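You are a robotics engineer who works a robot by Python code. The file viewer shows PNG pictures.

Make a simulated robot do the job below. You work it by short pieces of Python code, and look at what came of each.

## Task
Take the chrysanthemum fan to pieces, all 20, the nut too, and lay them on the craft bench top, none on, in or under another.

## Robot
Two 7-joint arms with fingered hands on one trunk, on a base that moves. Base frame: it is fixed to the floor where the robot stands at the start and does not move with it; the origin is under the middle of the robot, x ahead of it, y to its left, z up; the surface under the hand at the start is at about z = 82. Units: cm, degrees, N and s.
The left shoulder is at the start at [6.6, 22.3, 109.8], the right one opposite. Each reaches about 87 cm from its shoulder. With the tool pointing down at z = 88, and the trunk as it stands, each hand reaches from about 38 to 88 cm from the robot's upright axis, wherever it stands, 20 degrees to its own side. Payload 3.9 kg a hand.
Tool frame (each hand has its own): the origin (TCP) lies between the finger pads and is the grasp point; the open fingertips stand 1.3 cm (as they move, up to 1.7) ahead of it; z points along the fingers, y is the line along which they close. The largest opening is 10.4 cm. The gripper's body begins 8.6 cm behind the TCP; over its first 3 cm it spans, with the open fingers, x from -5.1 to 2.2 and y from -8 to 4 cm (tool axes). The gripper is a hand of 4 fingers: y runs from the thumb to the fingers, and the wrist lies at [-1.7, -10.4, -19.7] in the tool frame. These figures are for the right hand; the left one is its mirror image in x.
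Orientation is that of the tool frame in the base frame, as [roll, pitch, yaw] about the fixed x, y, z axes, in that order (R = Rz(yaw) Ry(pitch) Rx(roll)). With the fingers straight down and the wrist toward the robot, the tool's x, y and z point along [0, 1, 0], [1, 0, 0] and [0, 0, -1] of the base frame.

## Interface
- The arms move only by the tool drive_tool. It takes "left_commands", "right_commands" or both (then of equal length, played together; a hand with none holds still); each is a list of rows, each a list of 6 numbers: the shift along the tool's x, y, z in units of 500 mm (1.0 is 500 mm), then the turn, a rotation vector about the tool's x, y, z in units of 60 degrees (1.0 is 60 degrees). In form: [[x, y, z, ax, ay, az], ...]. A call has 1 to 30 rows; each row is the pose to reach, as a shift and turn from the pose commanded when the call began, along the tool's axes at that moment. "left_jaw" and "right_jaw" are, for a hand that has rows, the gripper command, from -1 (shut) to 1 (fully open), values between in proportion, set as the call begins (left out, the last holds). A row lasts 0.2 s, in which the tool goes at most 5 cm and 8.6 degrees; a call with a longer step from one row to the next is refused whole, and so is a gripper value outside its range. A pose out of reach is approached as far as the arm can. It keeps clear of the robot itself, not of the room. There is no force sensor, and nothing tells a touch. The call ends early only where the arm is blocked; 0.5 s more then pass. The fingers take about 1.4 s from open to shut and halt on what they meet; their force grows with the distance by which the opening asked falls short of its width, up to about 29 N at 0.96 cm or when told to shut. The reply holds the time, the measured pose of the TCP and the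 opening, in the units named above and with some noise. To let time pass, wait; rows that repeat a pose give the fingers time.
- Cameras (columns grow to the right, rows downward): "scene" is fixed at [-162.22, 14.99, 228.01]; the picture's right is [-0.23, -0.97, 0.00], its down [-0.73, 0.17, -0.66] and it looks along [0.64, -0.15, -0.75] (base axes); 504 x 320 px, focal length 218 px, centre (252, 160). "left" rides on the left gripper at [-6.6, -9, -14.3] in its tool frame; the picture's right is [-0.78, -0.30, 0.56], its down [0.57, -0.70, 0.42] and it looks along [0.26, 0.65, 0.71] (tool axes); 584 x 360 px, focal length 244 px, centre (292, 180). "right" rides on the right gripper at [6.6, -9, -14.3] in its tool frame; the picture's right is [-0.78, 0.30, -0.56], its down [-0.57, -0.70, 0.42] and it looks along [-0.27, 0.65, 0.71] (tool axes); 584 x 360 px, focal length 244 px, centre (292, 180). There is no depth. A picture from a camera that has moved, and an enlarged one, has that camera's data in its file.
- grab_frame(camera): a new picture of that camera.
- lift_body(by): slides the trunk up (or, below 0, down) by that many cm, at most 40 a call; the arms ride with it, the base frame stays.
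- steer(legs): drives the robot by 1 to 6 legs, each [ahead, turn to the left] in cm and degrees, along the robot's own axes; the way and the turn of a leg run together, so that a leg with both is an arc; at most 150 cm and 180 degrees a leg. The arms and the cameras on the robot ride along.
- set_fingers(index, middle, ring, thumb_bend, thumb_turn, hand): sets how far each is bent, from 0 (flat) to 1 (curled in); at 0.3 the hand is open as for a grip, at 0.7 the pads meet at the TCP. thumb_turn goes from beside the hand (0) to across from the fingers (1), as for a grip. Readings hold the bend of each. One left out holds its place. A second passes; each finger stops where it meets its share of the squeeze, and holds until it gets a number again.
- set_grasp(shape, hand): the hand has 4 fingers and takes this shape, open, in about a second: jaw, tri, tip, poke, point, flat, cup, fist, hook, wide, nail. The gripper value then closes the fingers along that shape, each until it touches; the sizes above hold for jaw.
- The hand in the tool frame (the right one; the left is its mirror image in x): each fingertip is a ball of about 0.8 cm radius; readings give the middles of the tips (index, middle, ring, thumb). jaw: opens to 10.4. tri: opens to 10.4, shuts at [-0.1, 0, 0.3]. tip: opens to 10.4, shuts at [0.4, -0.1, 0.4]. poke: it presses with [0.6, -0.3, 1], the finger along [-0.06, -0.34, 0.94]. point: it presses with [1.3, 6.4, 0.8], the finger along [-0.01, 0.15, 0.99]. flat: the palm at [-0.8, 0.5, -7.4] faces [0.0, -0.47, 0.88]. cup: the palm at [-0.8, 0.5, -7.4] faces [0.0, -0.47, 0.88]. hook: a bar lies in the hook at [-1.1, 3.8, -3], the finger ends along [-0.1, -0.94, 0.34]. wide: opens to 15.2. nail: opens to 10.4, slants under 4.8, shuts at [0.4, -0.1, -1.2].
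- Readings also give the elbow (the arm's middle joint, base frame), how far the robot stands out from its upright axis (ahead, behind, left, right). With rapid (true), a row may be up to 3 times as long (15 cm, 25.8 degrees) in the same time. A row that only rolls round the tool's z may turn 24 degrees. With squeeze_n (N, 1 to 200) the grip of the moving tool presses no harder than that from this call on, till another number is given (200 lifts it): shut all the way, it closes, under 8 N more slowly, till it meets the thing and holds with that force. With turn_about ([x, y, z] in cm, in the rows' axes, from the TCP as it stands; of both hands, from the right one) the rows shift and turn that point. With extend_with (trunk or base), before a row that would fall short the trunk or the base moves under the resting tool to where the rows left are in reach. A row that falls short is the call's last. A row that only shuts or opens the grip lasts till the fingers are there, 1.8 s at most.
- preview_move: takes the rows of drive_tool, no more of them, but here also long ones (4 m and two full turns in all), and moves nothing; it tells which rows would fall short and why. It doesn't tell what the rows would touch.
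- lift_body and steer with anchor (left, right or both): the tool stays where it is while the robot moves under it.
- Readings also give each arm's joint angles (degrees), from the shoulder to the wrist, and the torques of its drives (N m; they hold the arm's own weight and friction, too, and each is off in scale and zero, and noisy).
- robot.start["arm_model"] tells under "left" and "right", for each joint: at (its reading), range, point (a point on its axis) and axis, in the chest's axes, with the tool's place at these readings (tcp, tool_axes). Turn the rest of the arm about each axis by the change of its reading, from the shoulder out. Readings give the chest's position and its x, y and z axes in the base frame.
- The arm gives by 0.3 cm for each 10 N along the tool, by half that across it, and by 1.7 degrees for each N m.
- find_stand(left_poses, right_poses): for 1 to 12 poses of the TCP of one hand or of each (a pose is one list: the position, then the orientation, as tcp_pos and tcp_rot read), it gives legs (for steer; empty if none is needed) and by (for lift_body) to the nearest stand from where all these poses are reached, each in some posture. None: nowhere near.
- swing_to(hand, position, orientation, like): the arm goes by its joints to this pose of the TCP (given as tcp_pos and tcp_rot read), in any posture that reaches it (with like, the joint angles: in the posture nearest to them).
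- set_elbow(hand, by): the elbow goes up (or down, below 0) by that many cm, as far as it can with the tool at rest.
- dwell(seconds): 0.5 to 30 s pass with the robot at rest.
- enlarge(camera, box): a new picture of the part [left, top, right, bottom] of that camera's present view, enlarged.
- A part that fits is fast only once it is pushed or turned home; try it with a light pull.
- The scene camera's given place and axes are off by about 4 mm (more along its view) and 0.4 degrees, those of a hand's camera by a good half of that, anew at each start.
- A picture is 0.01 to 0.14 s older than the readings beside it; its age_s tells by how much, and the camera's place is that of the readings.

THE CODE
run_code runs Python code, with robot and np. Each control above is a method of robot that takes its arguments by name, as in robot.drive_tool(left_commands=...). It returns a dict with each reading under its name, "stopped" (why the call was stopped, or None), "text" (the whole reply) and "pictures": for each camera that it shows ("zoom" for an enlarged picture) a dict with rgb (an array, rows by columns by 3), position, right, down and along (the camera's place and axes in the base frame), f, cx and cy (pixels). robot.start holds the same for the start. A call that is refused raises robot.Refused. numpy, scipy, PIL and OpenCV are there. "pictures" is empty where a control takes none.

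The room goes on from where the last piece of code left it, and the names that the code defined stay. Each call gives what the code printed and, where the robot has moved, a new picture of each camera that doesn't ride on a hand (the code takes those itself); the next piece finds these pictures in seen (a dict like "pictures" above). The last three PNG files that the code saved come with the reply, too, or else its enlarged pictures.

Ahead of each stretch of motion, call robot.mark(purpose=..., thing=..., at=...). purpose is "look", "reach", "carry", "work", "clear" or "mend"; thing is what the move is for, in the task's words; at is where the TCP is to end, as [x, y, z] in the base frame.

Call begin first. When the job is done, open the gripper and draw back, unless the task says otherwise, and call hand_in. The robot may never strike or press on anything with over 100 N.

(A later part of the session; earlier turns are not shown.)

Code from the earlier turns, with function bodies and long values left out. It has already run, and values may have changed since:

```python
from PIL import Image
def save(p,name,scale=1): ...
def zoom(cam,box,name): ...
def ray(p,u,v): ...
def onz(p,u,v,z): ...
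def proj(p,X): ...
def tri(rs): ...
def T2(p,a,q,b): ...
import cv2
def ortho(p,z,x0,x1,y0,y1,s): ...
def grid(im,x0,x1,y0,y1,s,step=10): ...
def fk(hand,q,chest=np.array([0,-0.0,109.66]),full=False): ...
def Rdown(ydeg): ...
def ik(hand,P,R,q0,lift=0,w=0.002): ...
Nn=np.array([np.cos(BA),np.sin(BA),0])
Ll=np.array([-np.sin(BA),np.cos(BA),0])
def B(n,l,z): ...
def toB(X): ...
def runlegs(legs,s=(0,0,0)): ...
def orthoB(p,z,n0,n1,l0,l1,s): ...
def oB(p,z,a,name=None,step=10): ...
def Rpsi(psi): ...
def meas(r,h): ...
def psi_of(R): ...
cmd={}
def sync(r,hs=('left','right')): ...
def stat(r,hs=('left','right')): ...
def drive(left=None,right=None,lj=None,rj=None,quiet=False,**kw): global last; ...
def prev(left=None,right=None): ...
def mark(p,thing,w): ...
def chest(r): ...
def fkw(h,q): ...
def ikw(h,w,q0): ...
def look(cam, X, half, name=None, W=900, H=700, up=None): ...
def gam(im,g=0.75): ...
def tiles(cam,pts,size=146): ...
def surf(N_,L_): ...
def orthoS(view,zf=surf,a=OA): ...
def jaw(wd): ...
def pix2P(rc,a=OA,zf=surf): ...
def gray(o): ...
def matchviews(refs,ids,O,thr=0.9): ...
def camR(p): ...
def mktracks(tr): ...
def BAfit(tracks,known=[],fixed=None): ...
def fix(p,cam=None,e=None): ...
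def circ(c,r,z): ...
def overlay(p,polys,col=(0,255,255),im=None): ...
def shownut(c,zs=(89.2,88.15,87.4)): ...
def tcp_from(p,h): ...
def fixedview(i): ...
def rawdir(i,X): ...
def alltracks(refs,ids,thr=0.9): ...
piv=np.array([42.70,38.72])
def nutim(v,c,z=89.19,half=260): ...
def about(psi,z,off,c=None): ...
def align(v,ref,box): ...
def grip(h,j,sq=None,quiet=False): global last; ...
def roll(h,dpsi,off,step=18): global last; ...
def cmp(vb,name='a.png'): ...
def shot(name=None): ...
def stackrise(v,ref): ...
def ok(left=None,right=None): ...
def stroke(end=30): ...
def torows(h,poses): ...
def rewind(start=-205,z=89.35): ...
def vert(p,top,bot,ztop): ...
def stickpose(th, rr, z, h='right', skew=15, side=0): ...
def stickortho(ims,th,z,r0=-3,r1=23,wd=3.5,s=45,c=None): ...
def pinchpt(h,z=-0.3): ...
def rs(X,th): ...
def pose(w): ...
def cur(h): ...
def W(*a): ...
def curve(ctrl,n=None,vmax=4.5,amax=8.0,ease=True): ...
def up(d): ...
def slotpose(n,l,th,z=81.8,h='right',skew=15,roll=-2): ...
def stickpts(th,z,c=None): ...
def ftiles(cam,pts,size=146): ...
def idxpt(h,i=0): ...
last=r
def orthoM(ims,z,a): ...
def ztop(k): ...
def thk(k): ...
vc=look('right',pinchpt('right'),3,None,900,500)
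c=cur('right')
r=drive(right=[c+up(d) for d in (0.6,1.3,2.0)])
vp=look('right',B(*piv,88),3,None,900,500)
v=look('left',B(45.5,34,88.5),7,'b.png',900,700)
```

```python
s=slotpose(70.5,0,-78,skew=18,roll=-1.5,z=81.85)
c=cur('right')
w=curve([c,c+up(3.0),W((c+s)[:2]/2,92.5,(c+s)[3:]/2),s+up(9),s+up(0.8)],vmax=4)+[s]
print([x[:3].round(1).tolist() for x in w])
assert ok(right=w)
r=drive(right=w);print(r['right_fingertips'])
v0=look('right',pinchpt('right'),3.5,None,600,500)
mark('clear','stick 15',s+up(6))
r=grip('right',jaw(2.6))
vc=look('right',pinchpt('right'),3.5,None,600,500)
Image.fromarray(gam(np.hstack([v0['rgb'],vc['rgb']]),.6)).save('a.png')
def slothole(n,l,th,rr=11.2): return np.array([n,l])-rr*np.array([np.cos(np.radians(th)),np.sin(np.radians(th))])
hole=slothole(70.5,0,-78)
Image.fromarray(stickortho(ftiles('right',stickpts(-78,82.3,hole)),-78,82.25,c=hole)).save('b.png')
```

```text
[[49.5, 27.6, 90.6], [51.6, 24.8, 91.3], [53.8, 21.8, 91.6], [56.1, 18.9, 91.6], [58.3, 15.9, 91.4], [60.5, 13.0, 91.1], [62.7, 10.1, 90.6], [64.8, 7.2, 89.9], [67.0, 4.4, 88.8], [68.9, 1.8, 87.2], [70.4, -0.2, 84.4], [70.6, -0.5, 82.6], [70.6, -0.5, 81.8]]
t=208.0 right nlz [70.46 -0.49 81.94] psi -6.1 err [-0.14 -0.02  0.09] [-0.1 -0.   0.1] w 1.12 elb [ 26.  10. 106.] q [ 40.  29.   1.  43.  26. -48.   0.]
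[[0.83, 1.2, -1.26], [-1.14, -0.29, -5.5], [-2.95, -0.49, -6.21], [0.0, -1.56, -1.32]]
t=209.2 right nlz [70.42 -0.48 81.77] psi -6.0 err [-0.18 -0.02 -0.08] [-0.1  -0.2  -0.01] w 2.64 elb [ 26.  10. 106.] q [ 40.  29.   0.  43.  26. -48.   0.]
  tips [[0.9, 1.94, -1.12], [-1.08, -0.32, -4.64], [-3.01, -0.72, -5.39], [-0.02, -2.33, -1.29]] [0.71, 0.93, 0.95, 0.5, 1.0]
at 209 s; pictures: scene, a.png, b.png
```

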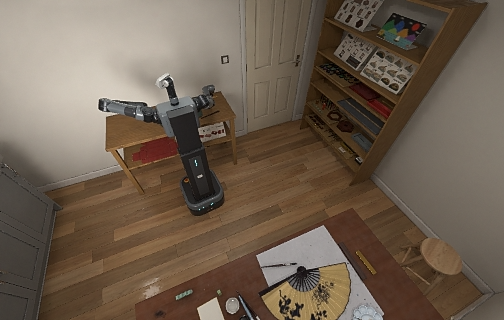

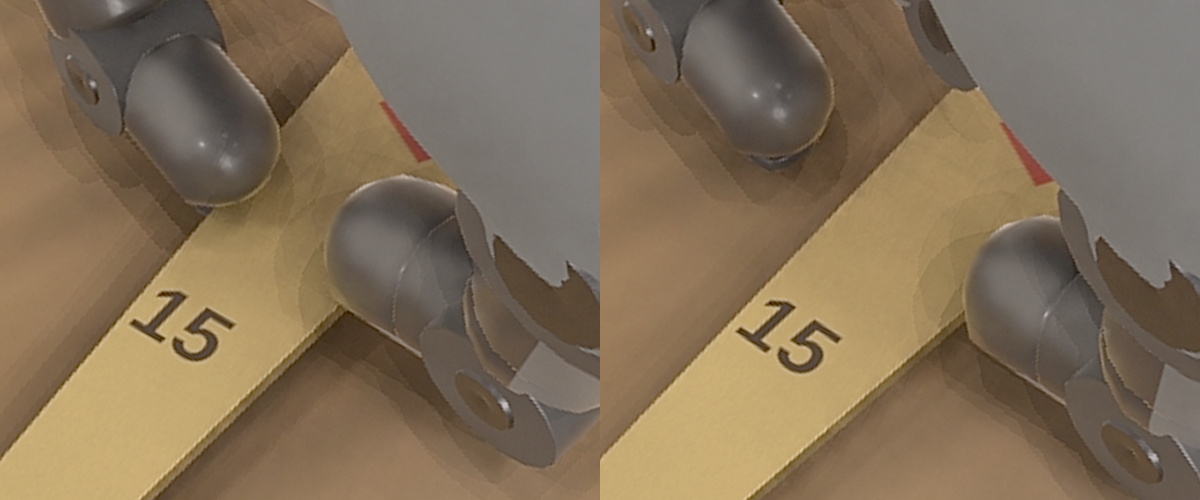

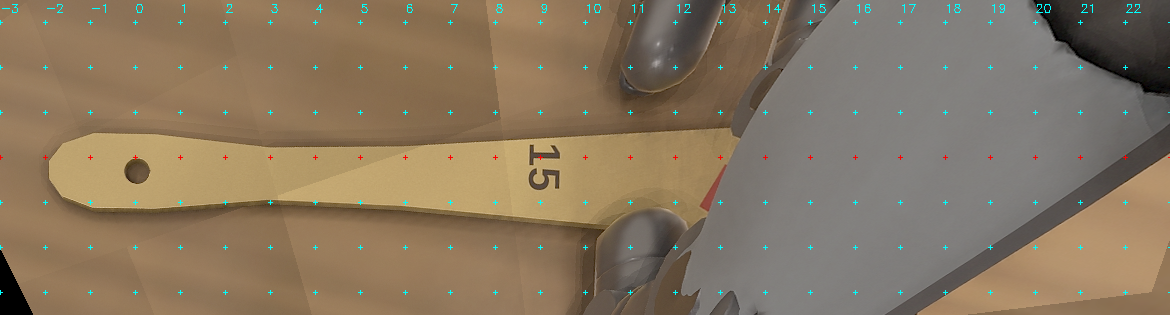

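```python
def tooly(w): return np.r_[toB(Rpsi(w[3])[:,1]),0,0,0]
c=cur('right');r=drive(right=[c+up(0.2)-0.4*tooly(c),c+up(1.5)-0.5*tooly(c)])
Image.fromarray(stickortho(ftiles('right',stickpts(-78,82.3,hole)),-78,82.25,c=hole)).save('b.png')
```

```text
t=210.1 right nlz [70.1  -0.34 83.32] psi -6.0 err [-0.    0.07 -0.03] [-0.2  -0.2  -0.01] w 2.68 elb [ 25.   9. 105.] q [ 38.  30.   1.  49.  24. -52.   2.]
at 210 s; pictures: scene, b.png
```

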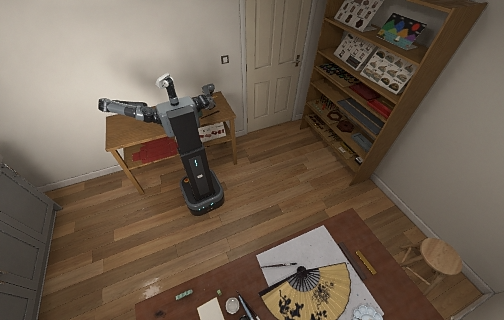

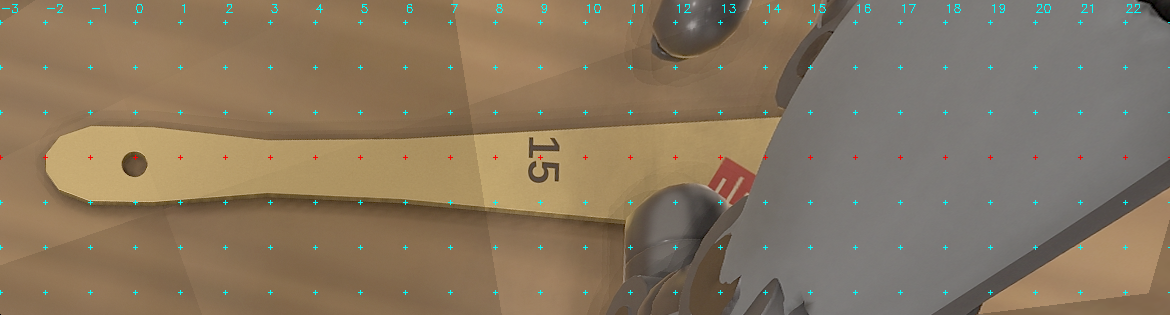

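```python
def other(h): return 'left' if h=='right' else 'right'
def approach(h,k,tg,name):
    mark('reach',name,tg)
    c=cur(h);top=W(tg[:2],92.5,tg[3:]);mid=W((c[:2]+tg[:2])/2,93.5,(c[3:]+tg[3:])/2)
    w=curve([c,c+up(7),mid,top,tg+up(1.6)],vmax=4.5)+[tg+up(0.6),tg]
    assert ok(**{h:w})
    return drive(**{h:w})
def liftoff(h,name,dest,zend=90.6):
    mark('carry',name,dest)
    c=cur(h);zs=[0.4,1.0]
    while c[2]+zs[-1]+1.2<zend: zs.append(zs[-1]+0.8)
    zs.append(zend-c[2])
    r=drive(**{h:[c+up(d) for d in zs]});print('   tips',r[h+'_fingertips'][0],r[h+'_fingertips'][3]);return r
def pick(h,k,dest,rr=11.1,press=0.5,roll=-5,side=0.05,wd=0.9,sq=8):
    name='stick %d'%k
    tg=W(stickpose(thk(k),rr,ztop(k-1)-press,h,skew=18,side=side),roll)
    approach(h,k,tg,name)
    r=grip(h,jaw(wd),sq)
    v0=look(other(h),pinchpt(h),3,None,600,400)
    liftoff(h,name,dest)
    v1=look(other(h),pinchpt(h),3,None,600,400)
    v2=look(h,B(*piv,88.5),4,None,600,400);v3=look(h,pinchpt(h),3,None,600,400)
    Image.fromarray(gam(np.vstack([np.hstack([v0['rgb'],v1['rgb']]),np.hstack([v2['rgb'],v3['rgb']])]))).save('a.png')
slots={15:(70.5,0,-78),14:(65.9,0,-78),13:(61.3,0,-78),12:(56.7,0,-78),11:(52.1,0,-78),10:(47.5,0,-78),9:(35.6,0,-78)}
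pick('right',14,[*slots[14][:2],82])
```

```text
t=213.0 right nlz [50.15 29.85 86.36] psi 21.1 err [0.13 0.09 0.17] [-0.2   0.21 -0.08] w 2.73 elb [ 8. 13. 94.] q [  2.  15. -19. 116.   9. -70.   9.]
t=214.3 right nlz [50.15 29.86 86.37] psi 21.1 err [0.13 0.1  0.18] [-0.2   0.21 -0.08] w 1.84 elb [ 8. 13. 94.] q [  2.  15. -19. 116.   9. -70.   9.]
  tips [[0.78, 1.32, -1.21], [-1.11, -0.29, -5.22], [-3.01, -0.69, -5.95], [-0.07, -1.83, -1.34]] [0.73, 0.96, 0.98, 0.5, 1.0]
t=216.0 right nlz [49.86 29.7  90.56] psi 21.1 err [-0.17 -0.06 -0.04] [ 0.1   0.21 -0.08] w 1.5 elb [ 9. 13. 94.] q [  4.  15. -17. 121.  11. -78.  10.]
   tips [0.76, 1.3, -1.11] [0.0, -1.9, -1.26]
at 216 s; pictures: scene, a.png
```

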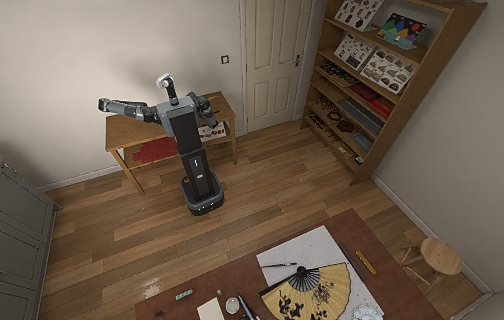

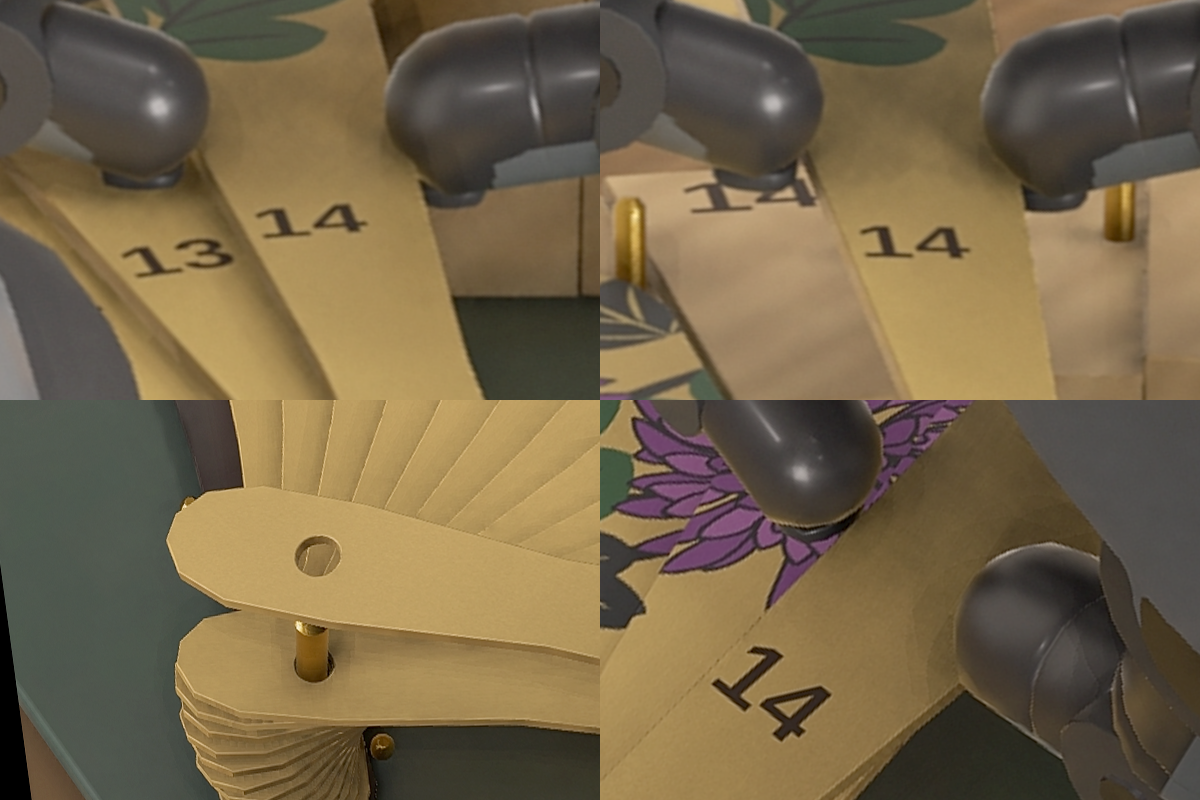

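```python
def findhole(h,c,th,z=82.25,show=None):
    a=np.radians(th);pts=np.array([B(c[0]+r_*np.cos(a)-s_*np.sin(a),c[1]+r_*np.sin(a)+s_*np.cos(a),z) for r_ in(-3,3) for s_ in(-2.5,2.5)])
    p=fix(robot.grab_frame(camera=h)['pictures'][h],h);uv=proj(p,pts)
    box=[int(max(0,uv[:,0].min())),int(max(0,uv[:,1].min())),int(uv[:,0].max())+1,int(uv[:,1].max())+1]
    zz=fix(robot.enlarge(camera=h,box=box)['pictures']['zoom'],h)
    s=40;rs_=-3+(np.arange(6*s)+.5)/s;vs=2.5-(np.arange(5*s)+.5)/s
    V,Rr=np.meshgrid(vs,rs_,indexing='ij');NL=c+Rr[...,None]*np.array([np.cos(a),np.sin(a)])+V[...,None]*np.array([-np.sin(a),np.cos(a)])
    P=NL[...,:1]*Nn+NL[...,1:]*Ll;P[...,2]=z;uv=proj(zz,P).astype(np.float32)-.5
    im=cv2.remap(np.asarray(zz['rgb']).astype(np.uint8),uv[...,0],uv[...,1],cv2.INTER_LINEAR,borderMode=cv2.BORDER_REPLICATE)
    g=cv2.GaussianBlur(im[...,1].astype(np.float32),(0,0),1.5)
    yy,xx=np.mgrid[-24:25,-24:25];rr=np.hypot(xx,yy)/s;T=np.where(rr<0.3,-1.,1.).astype(np.float32)
    M=cv2.matchTemplate(g,T,cv2.TM_CCOEFF_NORMED);i,j=np.unravel_index(M.argmax(),M.shape)
    return np.array([rs_[j+24],vs[i+24]]),float(M.max()),im
def place(h,k,slot,skew=18,roll=-1.5,z=81.85,rr=11.1,name=None):
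    name=name or 'stick %d'%k
    s=slotpose(*slot,h=h,skew=skew,roll=roll,z=z);c=cur(h)
    mark('carry',name,s)
    w=curve([c,c+up(2.0),W((c+s)[:2]/2,92.5,(c+s)[3:]/2),s+up(10),s+up(0.9)],vmax=4)+[s]
    # the tail must pass over the jig
    for x in w:
        P,R,_=pose(x);sg=1 if h=='right' else -1
        for d in np.linspace(-10,13.2,12):
            q=toB(P+R@np.array([sg*(0.45+d*0.951),-0.15-d*0.309,-0.4]));rad=np.hypot(*(q[:2]-piv))
            if rad<25.5 and q[0]>38.5 and q[2]<(89.8 if rad>13 and q[1]<45 else 89.8 if rad<3 else 87.5): print('LOW',x.round(1),q.round(1));raise RuntimeError('low path')
    assert ok(**{h:w})
    r=drive(**{h:w})
    mark('clear',name,s+up(6))
    r=grip(h,jaw(2.65),quiet=True)
    hc=slothole(*slot,rr);a0,s0,im0=findhole(h,hc,slot[2])
    c=cur(h);ez=0.45 if h=='right' else 0.45
    r=drive(**{h:[c+up(0.2)-0.8*ez*tooly(c),c+up(1.6)-ez*tooly(c)]},quiet=True)
    a1,s1,im1=findhole(h,hc,slot[2])
    print('hole after opening',a0,round(s0,2),'after rising',a1,round(s1,2))
    Image.fromarray(stickortho(ftiles(h,stickpts(slot[2],82.3,hc)),slot[2],82.25,c=hc,wd=6,s=35)).save('b.png')
    return np.linalg.norm(a1-a0)<0.45 and s1>0.6
print(place('right',14,slots[14]))
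```

```text
t=218.9 right nlz [66.09 -0.38 81.74] psi -5.7 err [ 0.09  0.09 -0.11] [ 0.    0.11 -0.3 ] w 1.5 elb [ 22.   8. 101.] q [ 28.  28.   4.  63.  23. -55.   3.]
hole after opening [0.11 0.49] 0.96 after rising [0.24 0.46] 0.95
True
at 221 s; pictures: scene, b.png
```

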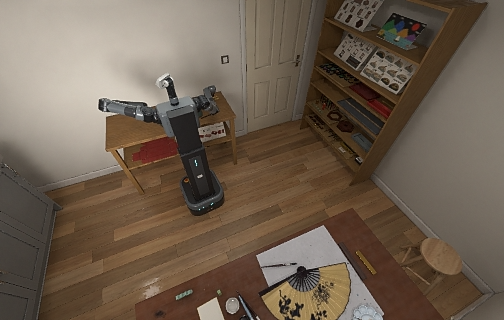

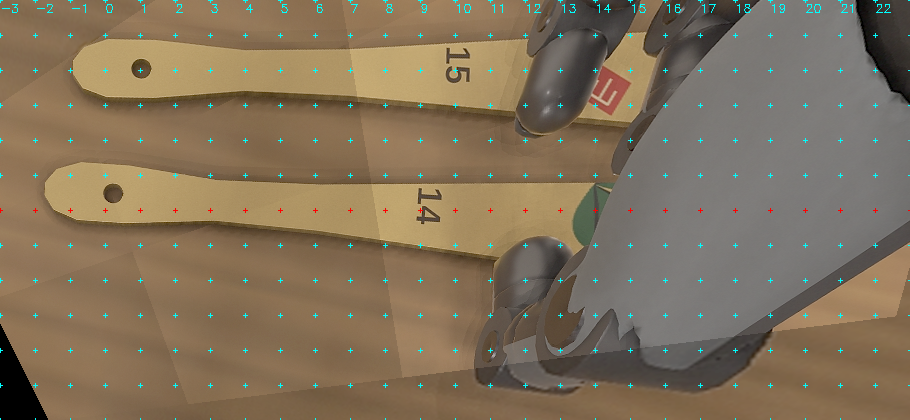

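```python
def place(h,k,slot,skew=16,roll=-1.5,z=81.85,rr=11.1,name=None,zt=0.25,via=None):
    name=name or 'stick %d'%k;sg=1 if h=='right' else -1
    s=slotpose(*slot,h=h,skew=skew,roll=roll,z=z);c=cur(h)
    mark('carry',name,s)
    mid=W((c+s)[:2]/2,92.5,(c+s)[3:]/2) if via is None else via
    w=curve([c,c+up(2.0),mid,s+up(10),s+up(0.9)],vmax=4)
    for x in w:
        P,R,_=pose(x)
        for d in np.linspace(-10,13.2,12):
            q=toB(P+R@np.array([sg*(0.45+d*0.951),-0.15-d*0.309,-0.4]));rad=np.hypot(*(q[:2]-piv))
            a=np.degrees(np.arctan2(q[1]-piv[1],q[0]-piv[0]))
            lim=89.8 if rad<3 else min(89.3,88.0-a/8.5*0.234) if abs(a)<80 else 84.5
            if rad<25.5 and q[0]>38.5 and q[2]<lim: print('LOW',x.round(1),q.round(1));raise RuntimeError('low path')
    assert ok(**{h:w+[s]})
    r=drive(**{h:w})
    hc=slothole(*slot,rr);a,sc,im=findhole(h,hc,slot[2],82.0+zt+0.85)
    dy=np.degrees(np.arctan2(a[1],rr)) if sc>0.7 else 0
    print('hover hole',a,round(sc,2),'yaw fix %.1f'%dy)
    assert sc>0.6 and abs(dy)<9
    s=slotpose(*slot,h=h,skew=skew-sg*dy,roll=roll,z=z)
    r=drive(**{h:[(cur(h)+s)/2,s]})
    mark('clear',name,s+up(6))
    r=grip(h,jaw(2.65),quiet=True)
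    a0,s0,im0=findhole(h,hc,slot[2],82+zt)
    c=cur(h);ez=0.45*sg
    r=drive(**{h:[c+up(0.2)-0.8*ez*tooly(c),c+up(1.6)-ez*tooly(c)]},quiet=True)
    a1,s1,im1=findhole(h,hc,slot[2],82+zt)
    print('hole after opening',a0,round(s0,2),'after rising',a1,round(s1,2))
    Image.fromarray(stickortho(ftiles(h,stickpts(slot[2],82.3,hc)),slot[2],82+zt,c=hc,wd=6,s=35)).save('b.png')
    return np.linalg.norm(a1-a0)<0.45 and s1>0.6
slots.update({13:(60.8,0,-78),12:(56.1,0,-78),11:(51.4,0,-78),10:(47.5,-3.5,-78)})
pick('right',13,[*slots[13][:2],82])
```

```text
t=223.9 right nlz [51.28 30.94 85.98] psi 29.6 err [0.01 0.   0.03] [-0.1   0.01 -0.1 ] w 2.73 elb [10. 13. 95.] q [  5.  17. -18. 113.  18. -70.   2.]
t=225.2 right nlz [51.32 31.05 86.26] psi 29.6 err [0.05 0.11 0.31] [-0.1   0.11 -0.09] w 1.74 elb [10. 13. 95.] q [  5.  17. -18. 113.  18. -70.   2.]
  tips [[0.84, 1.39, -1.16], [-1.17, -0.33, -5.08], [-2.99, -0.72, -5.89], [-0.01, -1.81, -1.44]] [0.73, 0.96, 0.99, 0.5, 1.0]
t=227.1 right nlz [51.03 30.94 90.68] psi 29.6 err [-0.24 -0.    0.08] [-0.    0.01 -0.1 ] w 1.44 elb [12. 13. 94.] q [  8.  16. -16. 118.  19. -77.   3.]
   tips [0.76, 1.29, -1.3] [0.13, -1.86, -1.32]
at 227 s; pictures: scene, a.png
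```

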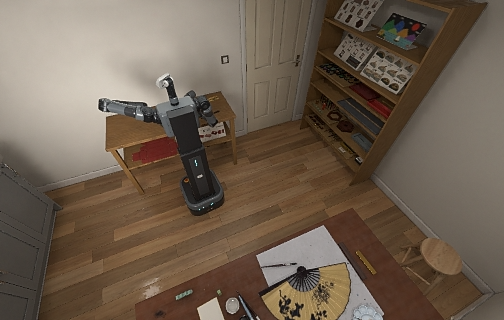

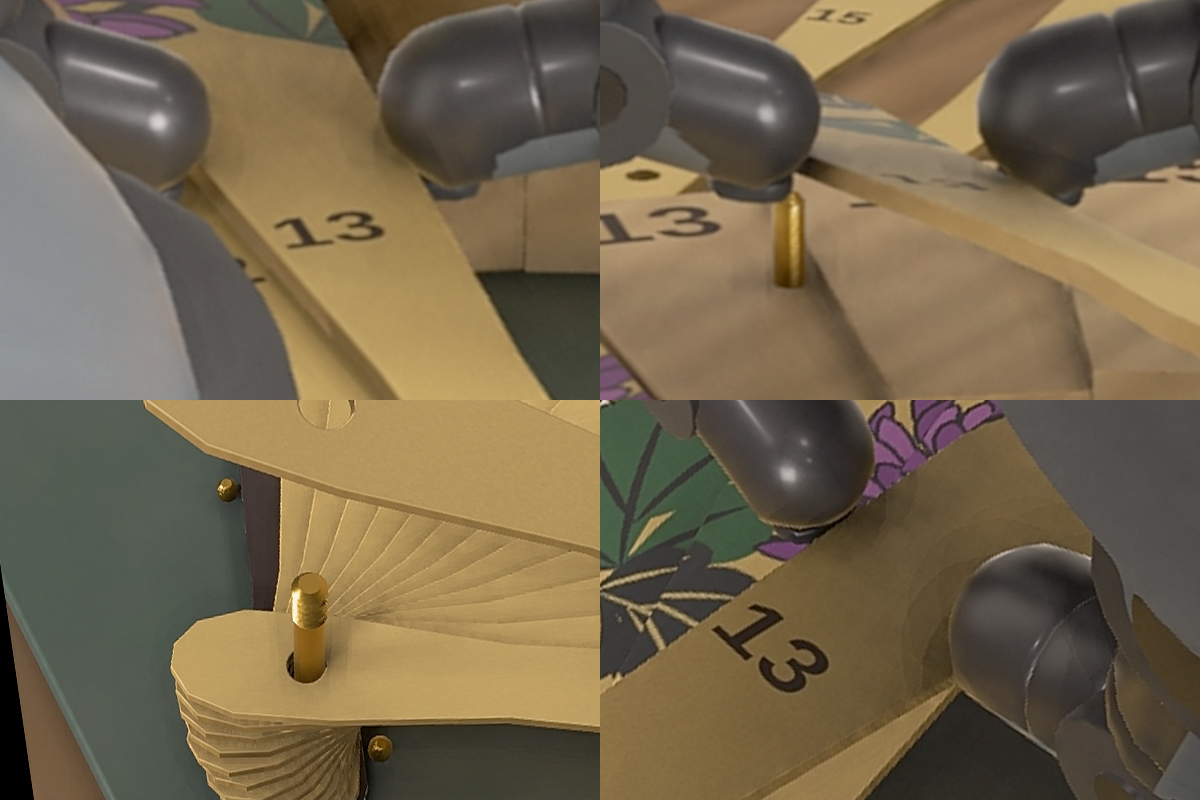

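```python
v=look('left',pinchpt('right'),13,None,1100,650);Image.fromarray(gam(v['rgb'],.7)).save('a.png')
pR=fix(robot.grab_frame(camera='right')['pictures']['right'],'right')
Image.fromarray(cv2.resize(gam(pR['rgb'],.7),None,fx=2,fy=2,interpolation=cv2.INTER_CUBIC)).save('r.png')
```

```text
at 227 s; pictures: a.png, r.png
```

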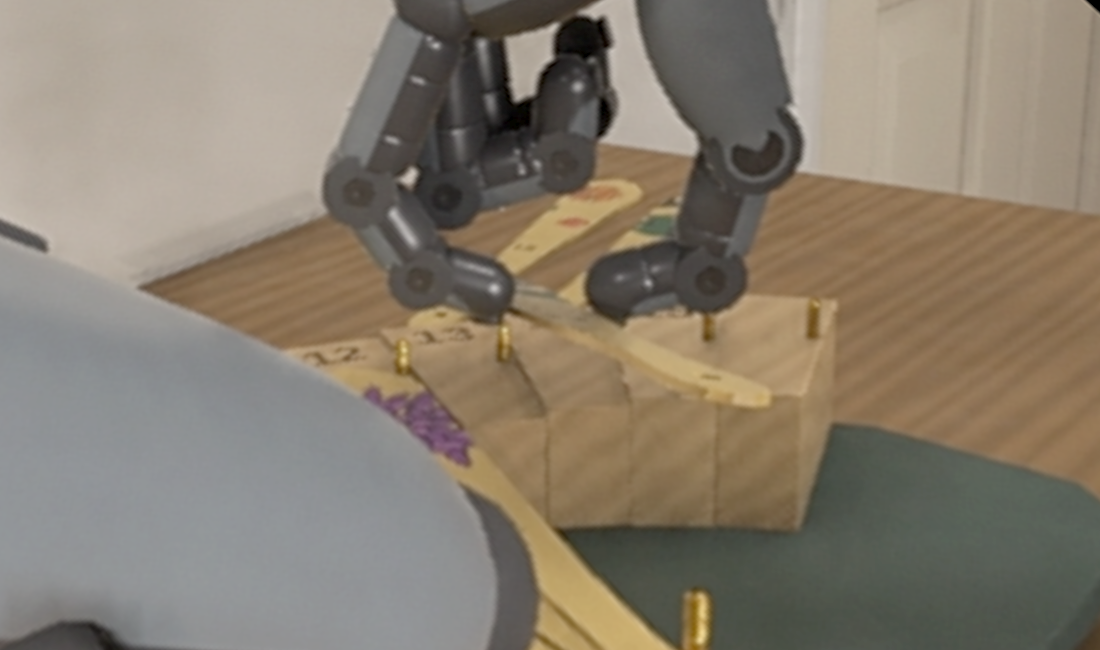

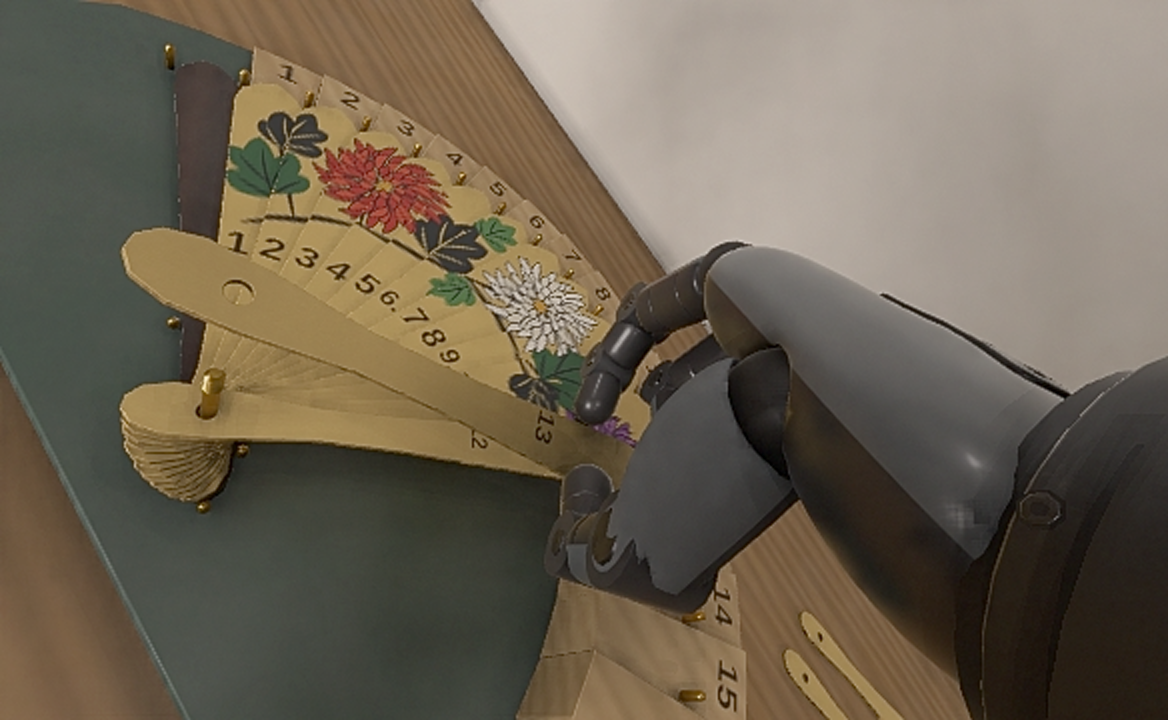

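```python
Xh,e_=tri([ray(fix(v),711,377),ray(pR,238/2,292/2)]);P_,R_=meas(last,'right');d=toB(pinchpt('right',-0.6)-Xh);print(toB(Xh),e_,'pitch',np.degrees(np.arctan2(-d[2],np.hypot(*d[:2]))),'skew',np.degrees(np.arctan2(d[1],d[0]))+90-cmd['right']['psi'])
def place(h,k,slot,skew=16,roll=-1.5,z=81.85,rr=11.1,name=None,zt=0.25,via=None,extra=0):
    name=name or 'stick %d'%k;sg=1 if h=='right' else -1
    s=slotpose(*slot,h=h,skew=skew,roll=roll,z=z);c=cur(h)
    mark('carry',name,s)
    mid=W((c+s)[:2]/2,92.5+extra,(c+s)[3:]/2) if via is None else via
    w=curve([c,c+up(2.0+1.5*extra),mid,s+up(10+extra),s+up(1.8+extra*.5)],vmax=4)+([s+up(1.8)] if extra else [])+[s+up(1.0),s+up(0.45)]
    for x in w:
        P,R,_=pose(x)
        for d in np.linspace(-10,13.2,12):
            q=toB(P+R@np.array([sg*(0.45+d*0.951),-0.15-d*0.309,-0.4]));rad=np.hypot(*(q[:2]-piv))
            a=np.degrees(np.arctan2(q[1]-piv[1],q[0]-piv[0]))
            lim=89.8 if rad<3 else min(89.3,88.0-a/8.5*0.234) if abs(a)<80 else 84.5
            if rad<25.5 and q[0]>38.5 and q[2]<lim: print('LOW',x.round(1),q.round(1));raise RuntimeError('low path')
    assert ok(**{h:w+[s]})
    r=drive(**{h:w})
    hc=slothole(*slot,rr);a,sc,im=findhole(h,hc,slot[2],82.0+zt+0.55)
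    dy=np.degrees(np.arctan2(a[1],rr)) if sc>0.7 else 0
    print('hover hole',a,round(sc,2),'yaw fix %.1f'%dy)
    assert sc>0.6 and abs(dy)<9
    s=slotpose(*slot,h=h,skew=skew-sg*dy,roll=roll,z=z)
    r=drive(**{h:[(cur(h)+s)/2,s] if abs(dy)>4 else [s]})
    mark('clear',name,s+up(6))
    r=grip(h,jaw(2.65),quiet=True)
    a0,s0,im0=findhole(h,hc,slot[2],82+zt)
    c=cur(h);ez=0.45*sg
    r=drive(**{h:[c+up(0.2)-0.8*ez*tooly(c),c+up(1.6)-ez*tooly(c)]},quiet=True)
    a1,s1,im1=findhole(h,hc,slot[2],82+zt)
    print('hole after opening',a0,round(s0,2),'after rising',a1,round(s1,2))
    Image.fromarray(stickortho(ftiles(h,stickpts(slot[2],82.3,hc)),slot[2],82+zt,c=hc,wd=6,s=35)).save('b.png')
    return np.linalg.norm(a1-a0)<0.45 and s1>0.6
print(place('right',13,slots[13],extra=2.5))
```

```text
[42.65 38.44 93.25] [np.float64(0.05536484295828158), np.float64(0.055364842958301644)] pitch 10.456912078222715 skew 18.439192127382157
t=230.3 right nlz [60.86 -0.69 82.25] psi -3.6 err [-0.06 -0.23 -0.05] [-0.1  -0.29 -0.41] w 1.38 elb [16.  7. 99.] q [ 16.  27.   8.  79.  24. -61.   1.]
hover hole [0.14 0.09] 0.95 yaw fix 0.5
t=231.0 right nlz [60.89 -0.55 81.94] psi -3.6 err [-0.03 -0.09  0.09] [-0.1  -0.3   0.04] w 1.38 elb [16.  7. 99.] q [ 16.  27.   8.  78.  23. -60.   1.]
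hole after opening [ 0.19 -0.41] 0.95 after rising [ 0.01 -0.39] 0.96
True
at 233 s; pictures: scene, b.png
```

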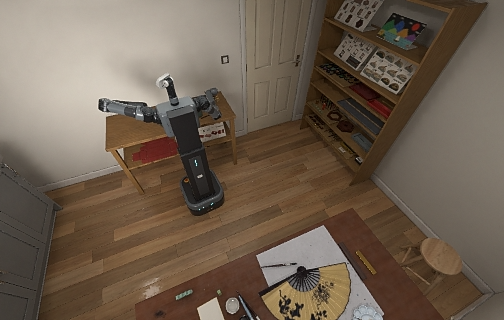

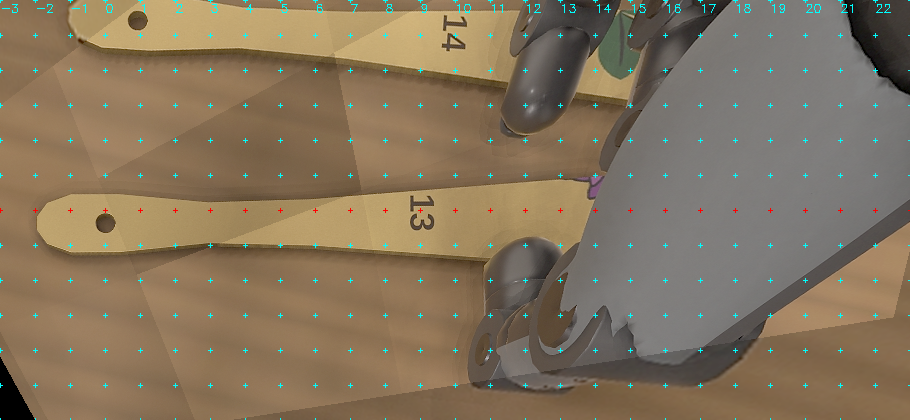

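```python
def pick(h,k,dest,rr=11.25,press=0.52,roll=-5,side=0.05,wd=0.9,sq=8,skew=17):
    name='stick %d'%k
    tg=W(stickpose(thk(k),rr,ztop(k-1)-press,h,skew=skew,side=side),roll)
    approach(h,k,tg,name)
    r=grip(h,jaw(wd),sq)
    v0=look(h,pinchpt(h),3,None,584,360)
    liftoff(h,name,dest)
    return heldview(h,v0)
def heldview(h,v0=None):
    v1=look(other(h),pinchpt(h),7,None,584,360);v3=look(h,pinchpt(h),3,None,584,360)
    p=robot.grab_frame(camera=h)['pictures'][h];v0=v0 or v3
    Image.fromarray(gam(np.vstack([np.hstack([v0['rgb'],v3['rgb']]),np.hstack([v1['rgb'],np.asarray(p['rgb'])])]))).save('a.png')
pick('right',12,[*slots[12][:2],82])
```

```text
t=235.8 right nlz [52.38 32.23 85.83] psi 39.2 err [-0.08  0.02  0.13] [ 0.    0.12 -0.19] w 2.72 elb [12. 13. 95.] q [  9.  17. -17. 109.  27. -70.  -8.]
t=237.1 right nlz [52.38 32.25 85.84] psi 39.2 err [-0.07  0.04  0.14] [ 0.2   0.12 -0.19] w 1.84 elb [12. 13. 95.] q [  9.  17. -17. 109.  27. -70.  -8.]
  tips [[0.9, 1.48, -1.18], [-1.12, -0.3, -5.1], [-3.05, -0.63, -5.97], [0.04, -1.73, -1.43]] [0.73, 0.96, 0.98, 0.5, 1.0]
t=238.9 right nlz [52.34 32.15 90.68] psi 39.0 err [-0.11 -0.07  0.08] [0.2  0.1  0.01] w 1.63 elb [14. 13. 96.] q [ 12.  17. -15. 114.  28. -78.  -6.]
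   tips [0.82, 1.47, -1.16] [-0.03, -1.72, -1.31]
at 239 s; pictures: scene, a.png
```

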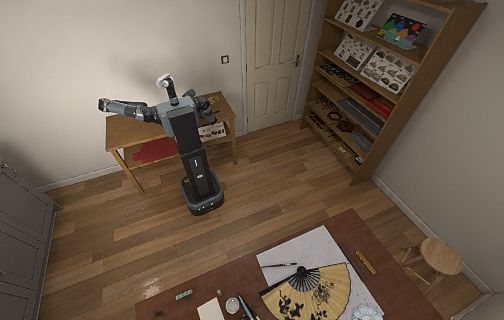

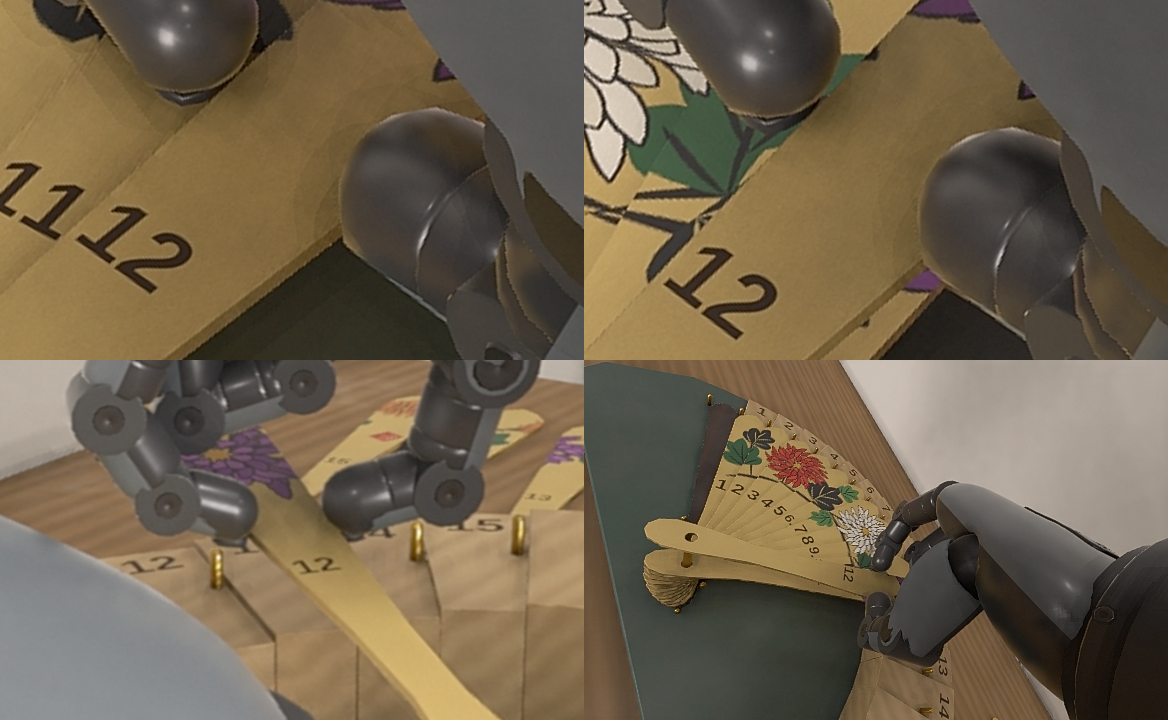

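```python
def holeheight(h,show='b.png'):
    # hole height from the apparent size of the stick's head, by matching at trial heights
    P,R=meas(last,h);sg=1 if h=='right' else -1
    X=P+R@np.array([sg*11.1,-3.5,-0.3])
    v=look(h,X,3,None,600,500);vo=look(other(h),X,3,None,600,500)
    Image.fromarray(gam(np.hstack([v['rgb'],vo['rgb']]))).save(show);return v,vo
holeheight('right');
```

```text
at 239 s; pictures: b.png
```

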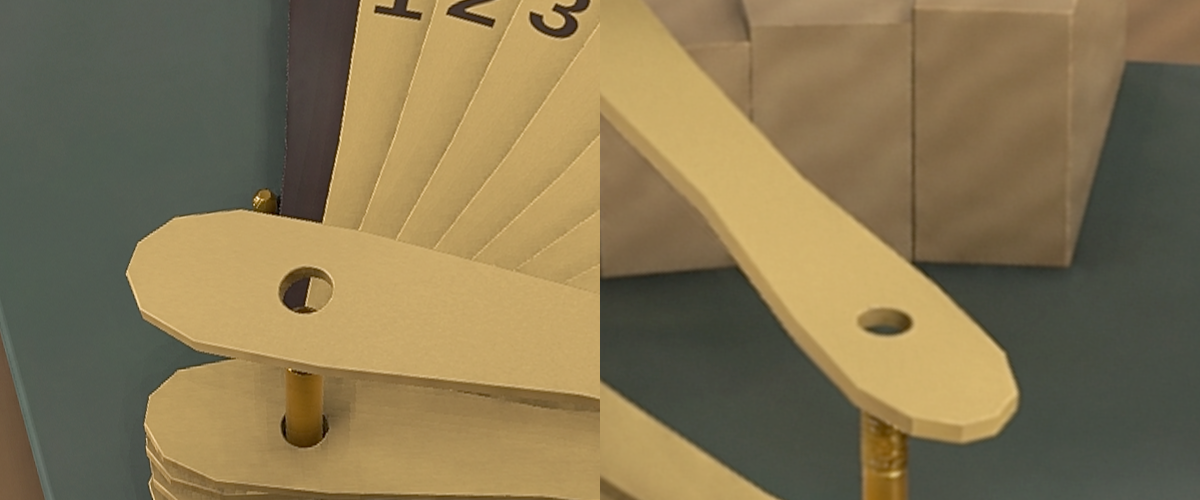

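```python
liftoff.__defaults__=(91.0,)
def cycle(h,k,nxt,**kw):
    if not place(h,k,slots[k],rr=11.25,**kw): print('NOT RELEASED');return
    Image.open('b.png').save('c.png')
    if nxt:
        pick(h,nxt,[*slots[nxt][:2],82]);holeheight(h)
cycle('right',12,11,extra=1)
```

```text
LOW [55.9  2.1 88.9 -0.6 -1.8 -0. ] [51.8 15.2 89.1]
Traceback (most recent call last):
  File "code91", line 8, in <module>
    cycle('right',12,11,extra=1)
    ~~~~~^^^^^^^^^^^^^^^^^^^^^^^
  File "code91", line 4, in cycle
    if not place(h,k,slots[k],rr=11.25,**kw): print('NOT RELEASED');return
           ~~~~~^^^^^^^^^^^^^^^^^^^^^^^^^^^^
  File "code88", line 15, in place
    if rad<25.5 and q[0]>38.5 and q[2]<lim: print('LOW',x.round(1),q.round(1));raise RuntimeError('low path')
                                                                               ^^^^^^^^^^^^^^^^^^^^^^^^^^^^^^
RuntimeError: low path
at 239 s; pictures: none, as the robot has not moved
```

```python
def place(h,k,slot,skew=16.5,roll=-1.5,z=81.85,rr=11.25,name=None,zt=0.25,via=None,extra=0,dry=False):
    name=name or 'stick %d'%k;sg=1 if h=='right' else -1
    s=slotpose(*slot,h=h,skew=skew,roll=roll,z=z);c=cur(h)
    mid=W((c+s)[:2]/2,92+extra,(c+s)[3:]/2) if via is None else via
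    w=curve([c,c+up(1.5+1.5*extra),mid,s+up(10+extra),s+up(10+extra),s+up(1.7)],vmax=4)+[s+up(0.45)]
    for x in w:
        P,R,_=pose(x)
        for d in np.linspace(-10,13.2,24):
            q=toB(P+R@np.array([sg*(0.45+d*0.951),-0.15-d*0.309,-0.4]));rad=np.hypot(*(q[:2]-piv))
            a=np.degrees(np.arctan2(q[1]-piv[1],q[0]-piv[0]))
            lim=89.8 if rad<3 else min(89.3,88.0-a/8.5*0.234) if abs(a)<80 else 84.5
            if rad<25.5 and q[0]>38.5 and q[2]<lim: print('LOW',x.round(1),q.round(1));raise RuntimeError('low path')
    assert ok(**{h:w+[s]})
    if dry: return w
    mark('carry',name,s)
    r=drive(**{h:w})
    hc=slothole(*slot,rr);a,sc,im=findhole(h,hc,slot[2],82.0+zt+0.45)
    dy=np.degrees(np.arctan2(a[1],rr)) if sc>0.7 else 0
    print('hover hole',a,round(sc,2),'yaw fix %.1f'%dy)
    assert sc>0.6 and abs(dy)<9
    s=slotpose(*slot,h=h,skew=skew-sg*dy,roll=roll,z=z)
    r=drive(**{h:[(cur(h)+s)/2,s] if abs(dy)>4 else [s]},quiet=True)
    mark('clear',name,s+up(6))
    r=grip(h,jaw(2.65),quiet=True)
    a0,s0,im0=findhole(h,hc,slot[2],82+zt)
    c=cur(h);ez=0.45*sg
    r=drive(**{h:[c+up(0.2)-0.8*ez*tooly(c),c+up(1.6)-ez*tooly(c)]},quiet=True)
    a1,s1,im1=findhole(h,hc,slot[2],82+zt)
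    print('hole after opening',a0,round(s0,2),'after rising',a1,round(s1,2))
    Image.fromarray(stickortho(ftiles(h,stickpts(slot[2],82.3,hc)),slot[2],82+zt,c=hc,wd=6,s=35)).save('b.png')
    return np.linalg.norm(a1-a0)<0.45 and s1>0.6
def approach(h,k,tg,name):
    mark('reach',name,tg)
    c=cur(h);top=W(tg[:2],93,tg[3:]);mid=W((c[:2]+tg[:2])/2,93.5,(c[3:]+tg[3:])/2)
    w=curve([c,c+up(8),mid,top,tg+up(1.6)],vmax=4.5)+[tg+up(0.6),tg]
    for x in w[:-3]:
        P,R,_=pose(x)
        for t in ([0,4,-1],[0,2,0],[0,-2.5,0],[0,-5,0]):
            q=toB(P+R@np.array(t));rad=np.hypot(*(q[:2]-piv));a=np.degrees(np.arctan2(q[1]-piv[1],q[0]-piv[0]))
            if 14.3<rad<25.5 and abs(a)<76 and q[2]<min(88.6,86.9-a/8.5*0.234): print('LOW',x.round(1),q.round(1));raise RuntimeError('low path')
    assert ok(**{h:w})
    return drive(**{h:w})
cycle('right',12,11,extra=1)
```

```text
t=241.8 right nlz [56.13 -0.13 82.35] psi -4.4 err [-0.09  0.33  0.05] [ 0.    0.2  -0.09] w 1.62 elb [12.  8. 97.] q [  8.  24.  11.  91.  22. -64.   2.]
hover hole [-0.16 -0.29] 0.93 yaw fix -1.5
hole after opening [-0.06  0.69] 0.95 after rising [-0.21  0.54] 0.95
t=247.4 right nlz [53.12 33.77 85.54] psi 47.7 err [-0.19  0.04  0.07] [-0.1   0.02 -0.2 ] w 2.7 elb [14. 13. 96.] q [ 13.  17. -16. 106.  34. -71. -17.]
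t=248.7 right nlz [53.1  33.8  85.55] psi 47.7 err [-0.2   0.07  0.08] [-0.1   0.02 -0.2 ] w 1.92 elb [14. 13. 96.] q [ 13.  17. -16. 106.  34. -71. -17.]
  tips [[0.88, 1.44, -1.19], [-1.08, -0.44, -5.1], [-3.0, -0.73, -5.93], [0.11, -1.77, -1.45]] [0.73, 0.96, 0.98, 0.5, 1.0]
t=250.7 right nlz [53.11 33.8  91.3 ] psi 47.7 err [-0.2   0.07  0.3 ] [-0.2  -0.08 -0.21] w 1.68 elb [16. 13. 96.] q [ 16.  18. -15. 111.  35. -78. -13.]
   tips [0.81, 1.34, -1.22] [0.0, -1.74, -1.33]
at 251 s; pictures: scene, c.png, a.png, b.png
```

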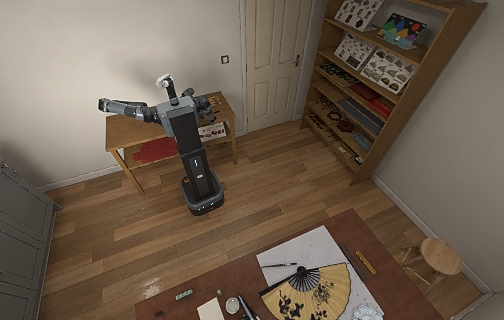

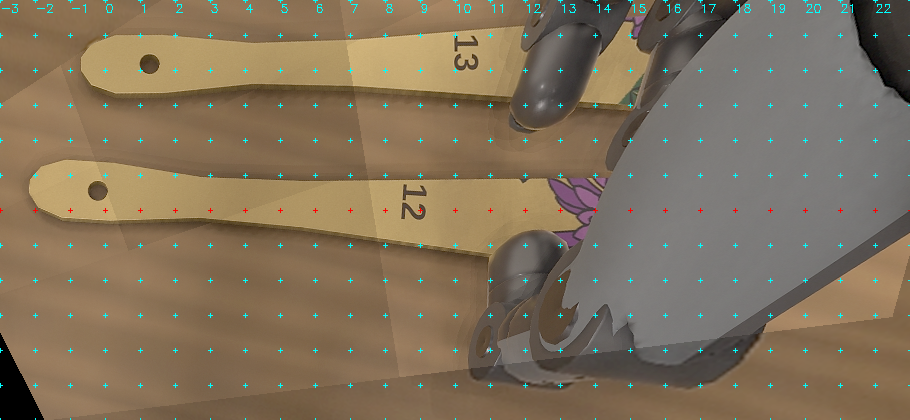

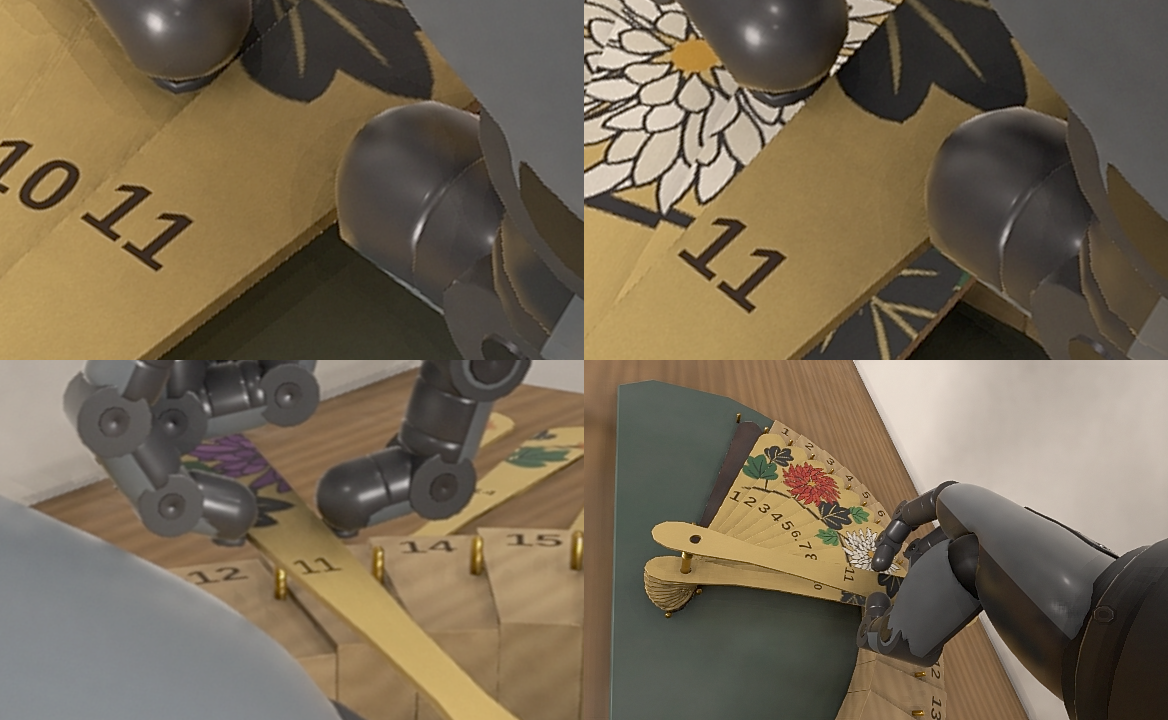

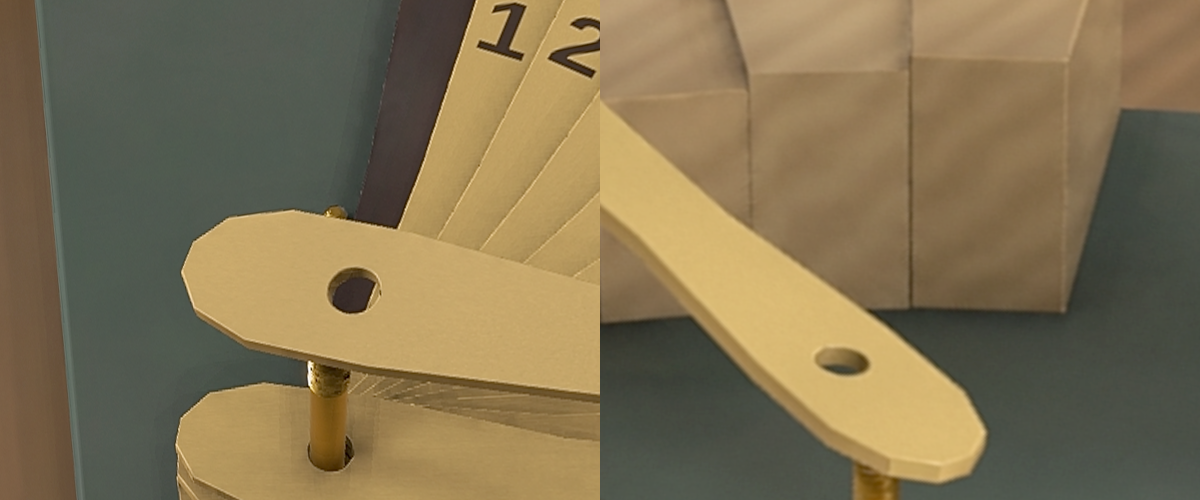

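```python
def place(h,k,slot,skew=16,roll=-1.5,z=81.85,rr=11.25,name=None,zt=0.25,via=None,extra=0,dry=False,drag=None):
    name=name or 'stick %d'%k;sg=1 if h=='right' else -1
    s=slotpose(*slot,h=h,skew=skew,roll=roll,z=z);c=cur(h)
    mid=W((c+s)[:2]/2,92+extra,(c+s)[3:]/2) if via is None else via
    w=curve([c,c+up(1.5+1.5*extra),mid,s+up(10+extra),s+up(10+extra),s+up(1.7)],vmax=4)+[s+up(0.6),s]
    for x in w:
        P,R,_=pose(x)
        for d in np.linspace(-10,13.2,24):
            q=toB(P+R@np.array([sg*(0.45+d*0.951),-0.15-d*0.309,-0.4]));rad=np.hypot(*(q[:2]-piv))
            a=np.degrees(np.arctan2(q[1]-piv[1],q[0]-piv[0]))
            lim=89.8 if rad<3 else min(89.3,88.0-a/8.5*0.234) if abs(a)<80 else 84.5
            if rad<25.5 and q[0]>38.5 and q[2]<lim: print('LOW',x.round(1),q.round(1));raise RuntimeError('low path')
    assert ok(**{h:w})
    if dry: return w
    mark('carry',name,s)
    r=drive(**{h:w})
    hc=slothole(*slot,rr);a,sc,im=findhole(h,hc,slot[2],82.0+zt+0.15)
    dy=np.degrees(np.arctan2(a[1],rr))
    print('hole when down',a,round(sc,2),'yaw %.1f'%dy)
    assert sc>0.6 and abs(dy)<9
    if abs(dy)>4:
        s=slotpose(*slot,h=h,skew=skew-sg*dy,roll=roll,z=z);r=drive(**{h:[(cur(h)+s)/2,s]},quiet=True)
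    mark('clear',name,s+up(6))
    r=grip(h,jaw(2.65),quiet=True)
    a0,s0,im0=findhole(h,hc,slot[2],82+zt)
    c=cur(h);ez=0.45*sg
    r=drive(**{h:[c+up(0.2)-0.8*ez*tooly(c),c+up(1.6)-ez*tooly(c)]},quiet=True)
    a1,s1,im1=findhole(h,hc,slot[2],82+zt)
    print('hole after opening',a0,round(s0,2),'after rising',a1,round(s1,2))
    Image.fromarray(stickortho(ftiles(h,stickpts(slot[2],82.3,hc)),slot[2],82+zt,c=hc,wd=6,s=35)).save('b.png')
    return np.linalg.norm(a1-a0)<0.45 and s1>0.6
def cycle(h,k,nxt,pk={},**kw):
    if not place(h,k,slots[k],**kw): print('NOT RELEASED');return
    Image.open('b.png').save('c.png')
    if nxt:
        pick(h,nxt,[*slots[nxt][:2],82],**pk);holeheight(h)
cycle('right',11,10,extra=1.2)
```

```text
t=253.9 right nlz [51.54 -0.37 81.74] psi -3.8 err [ 0.02  0.09 -0.11] [-0.   -0.09 -0.2 ] w 1.55 elb [ 7.  8. 95.] q [ -1.  22.  13. 100.  22. -65.   0.]
hole when down [ 0.11 -0.36] 0.95 yaw -1.8
hole after opening [ 0.09 -0.19] 0.95 after rising [ 0.06 -0.16] 0.96
t=258.8 right nlz [53.95 35.37 85.31] psi 55.8 err [0.02 0.02 0.08] [ 0.1  -0.12  0.19] w 2.73 elb [16. 13. 96.] q [ 17.  17. -17. 101.  40. -72. -25.]
t=260.1 right nlz [53.91 35.36 85.3 ] psi 55.8 err [-0.02  0.01  0.07] [ 0.1  -0.12  0.19] w 1.86 elb [16. 13. 96.] q [ 17.  17. -17. 101.  40. -72. -25.]
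  tips [[0.91, 1.57, -1.21], [-1.1, -0.35, -5.11], [-3.01, -0.62, -5.94], [0.1, -1.76, -1.39]] [0.73, 0.96, 0.98, 0.5, 1.0]
t=262.1 right nlz [53.93 35.41 91.08] psi 55.8 err [-0.    0.06  0.08] [ 0.2  -0.22  0.18] w 1.6 elb [18. 13. 97.] q [ 20.  18. -15. 106.  41. -79. -20.]
   tips [0.78, 1.34, -1.28] [-0.02, -1.81, -1.31]
at 262 s; pictures: scene, c.png, a.png, b.png
```

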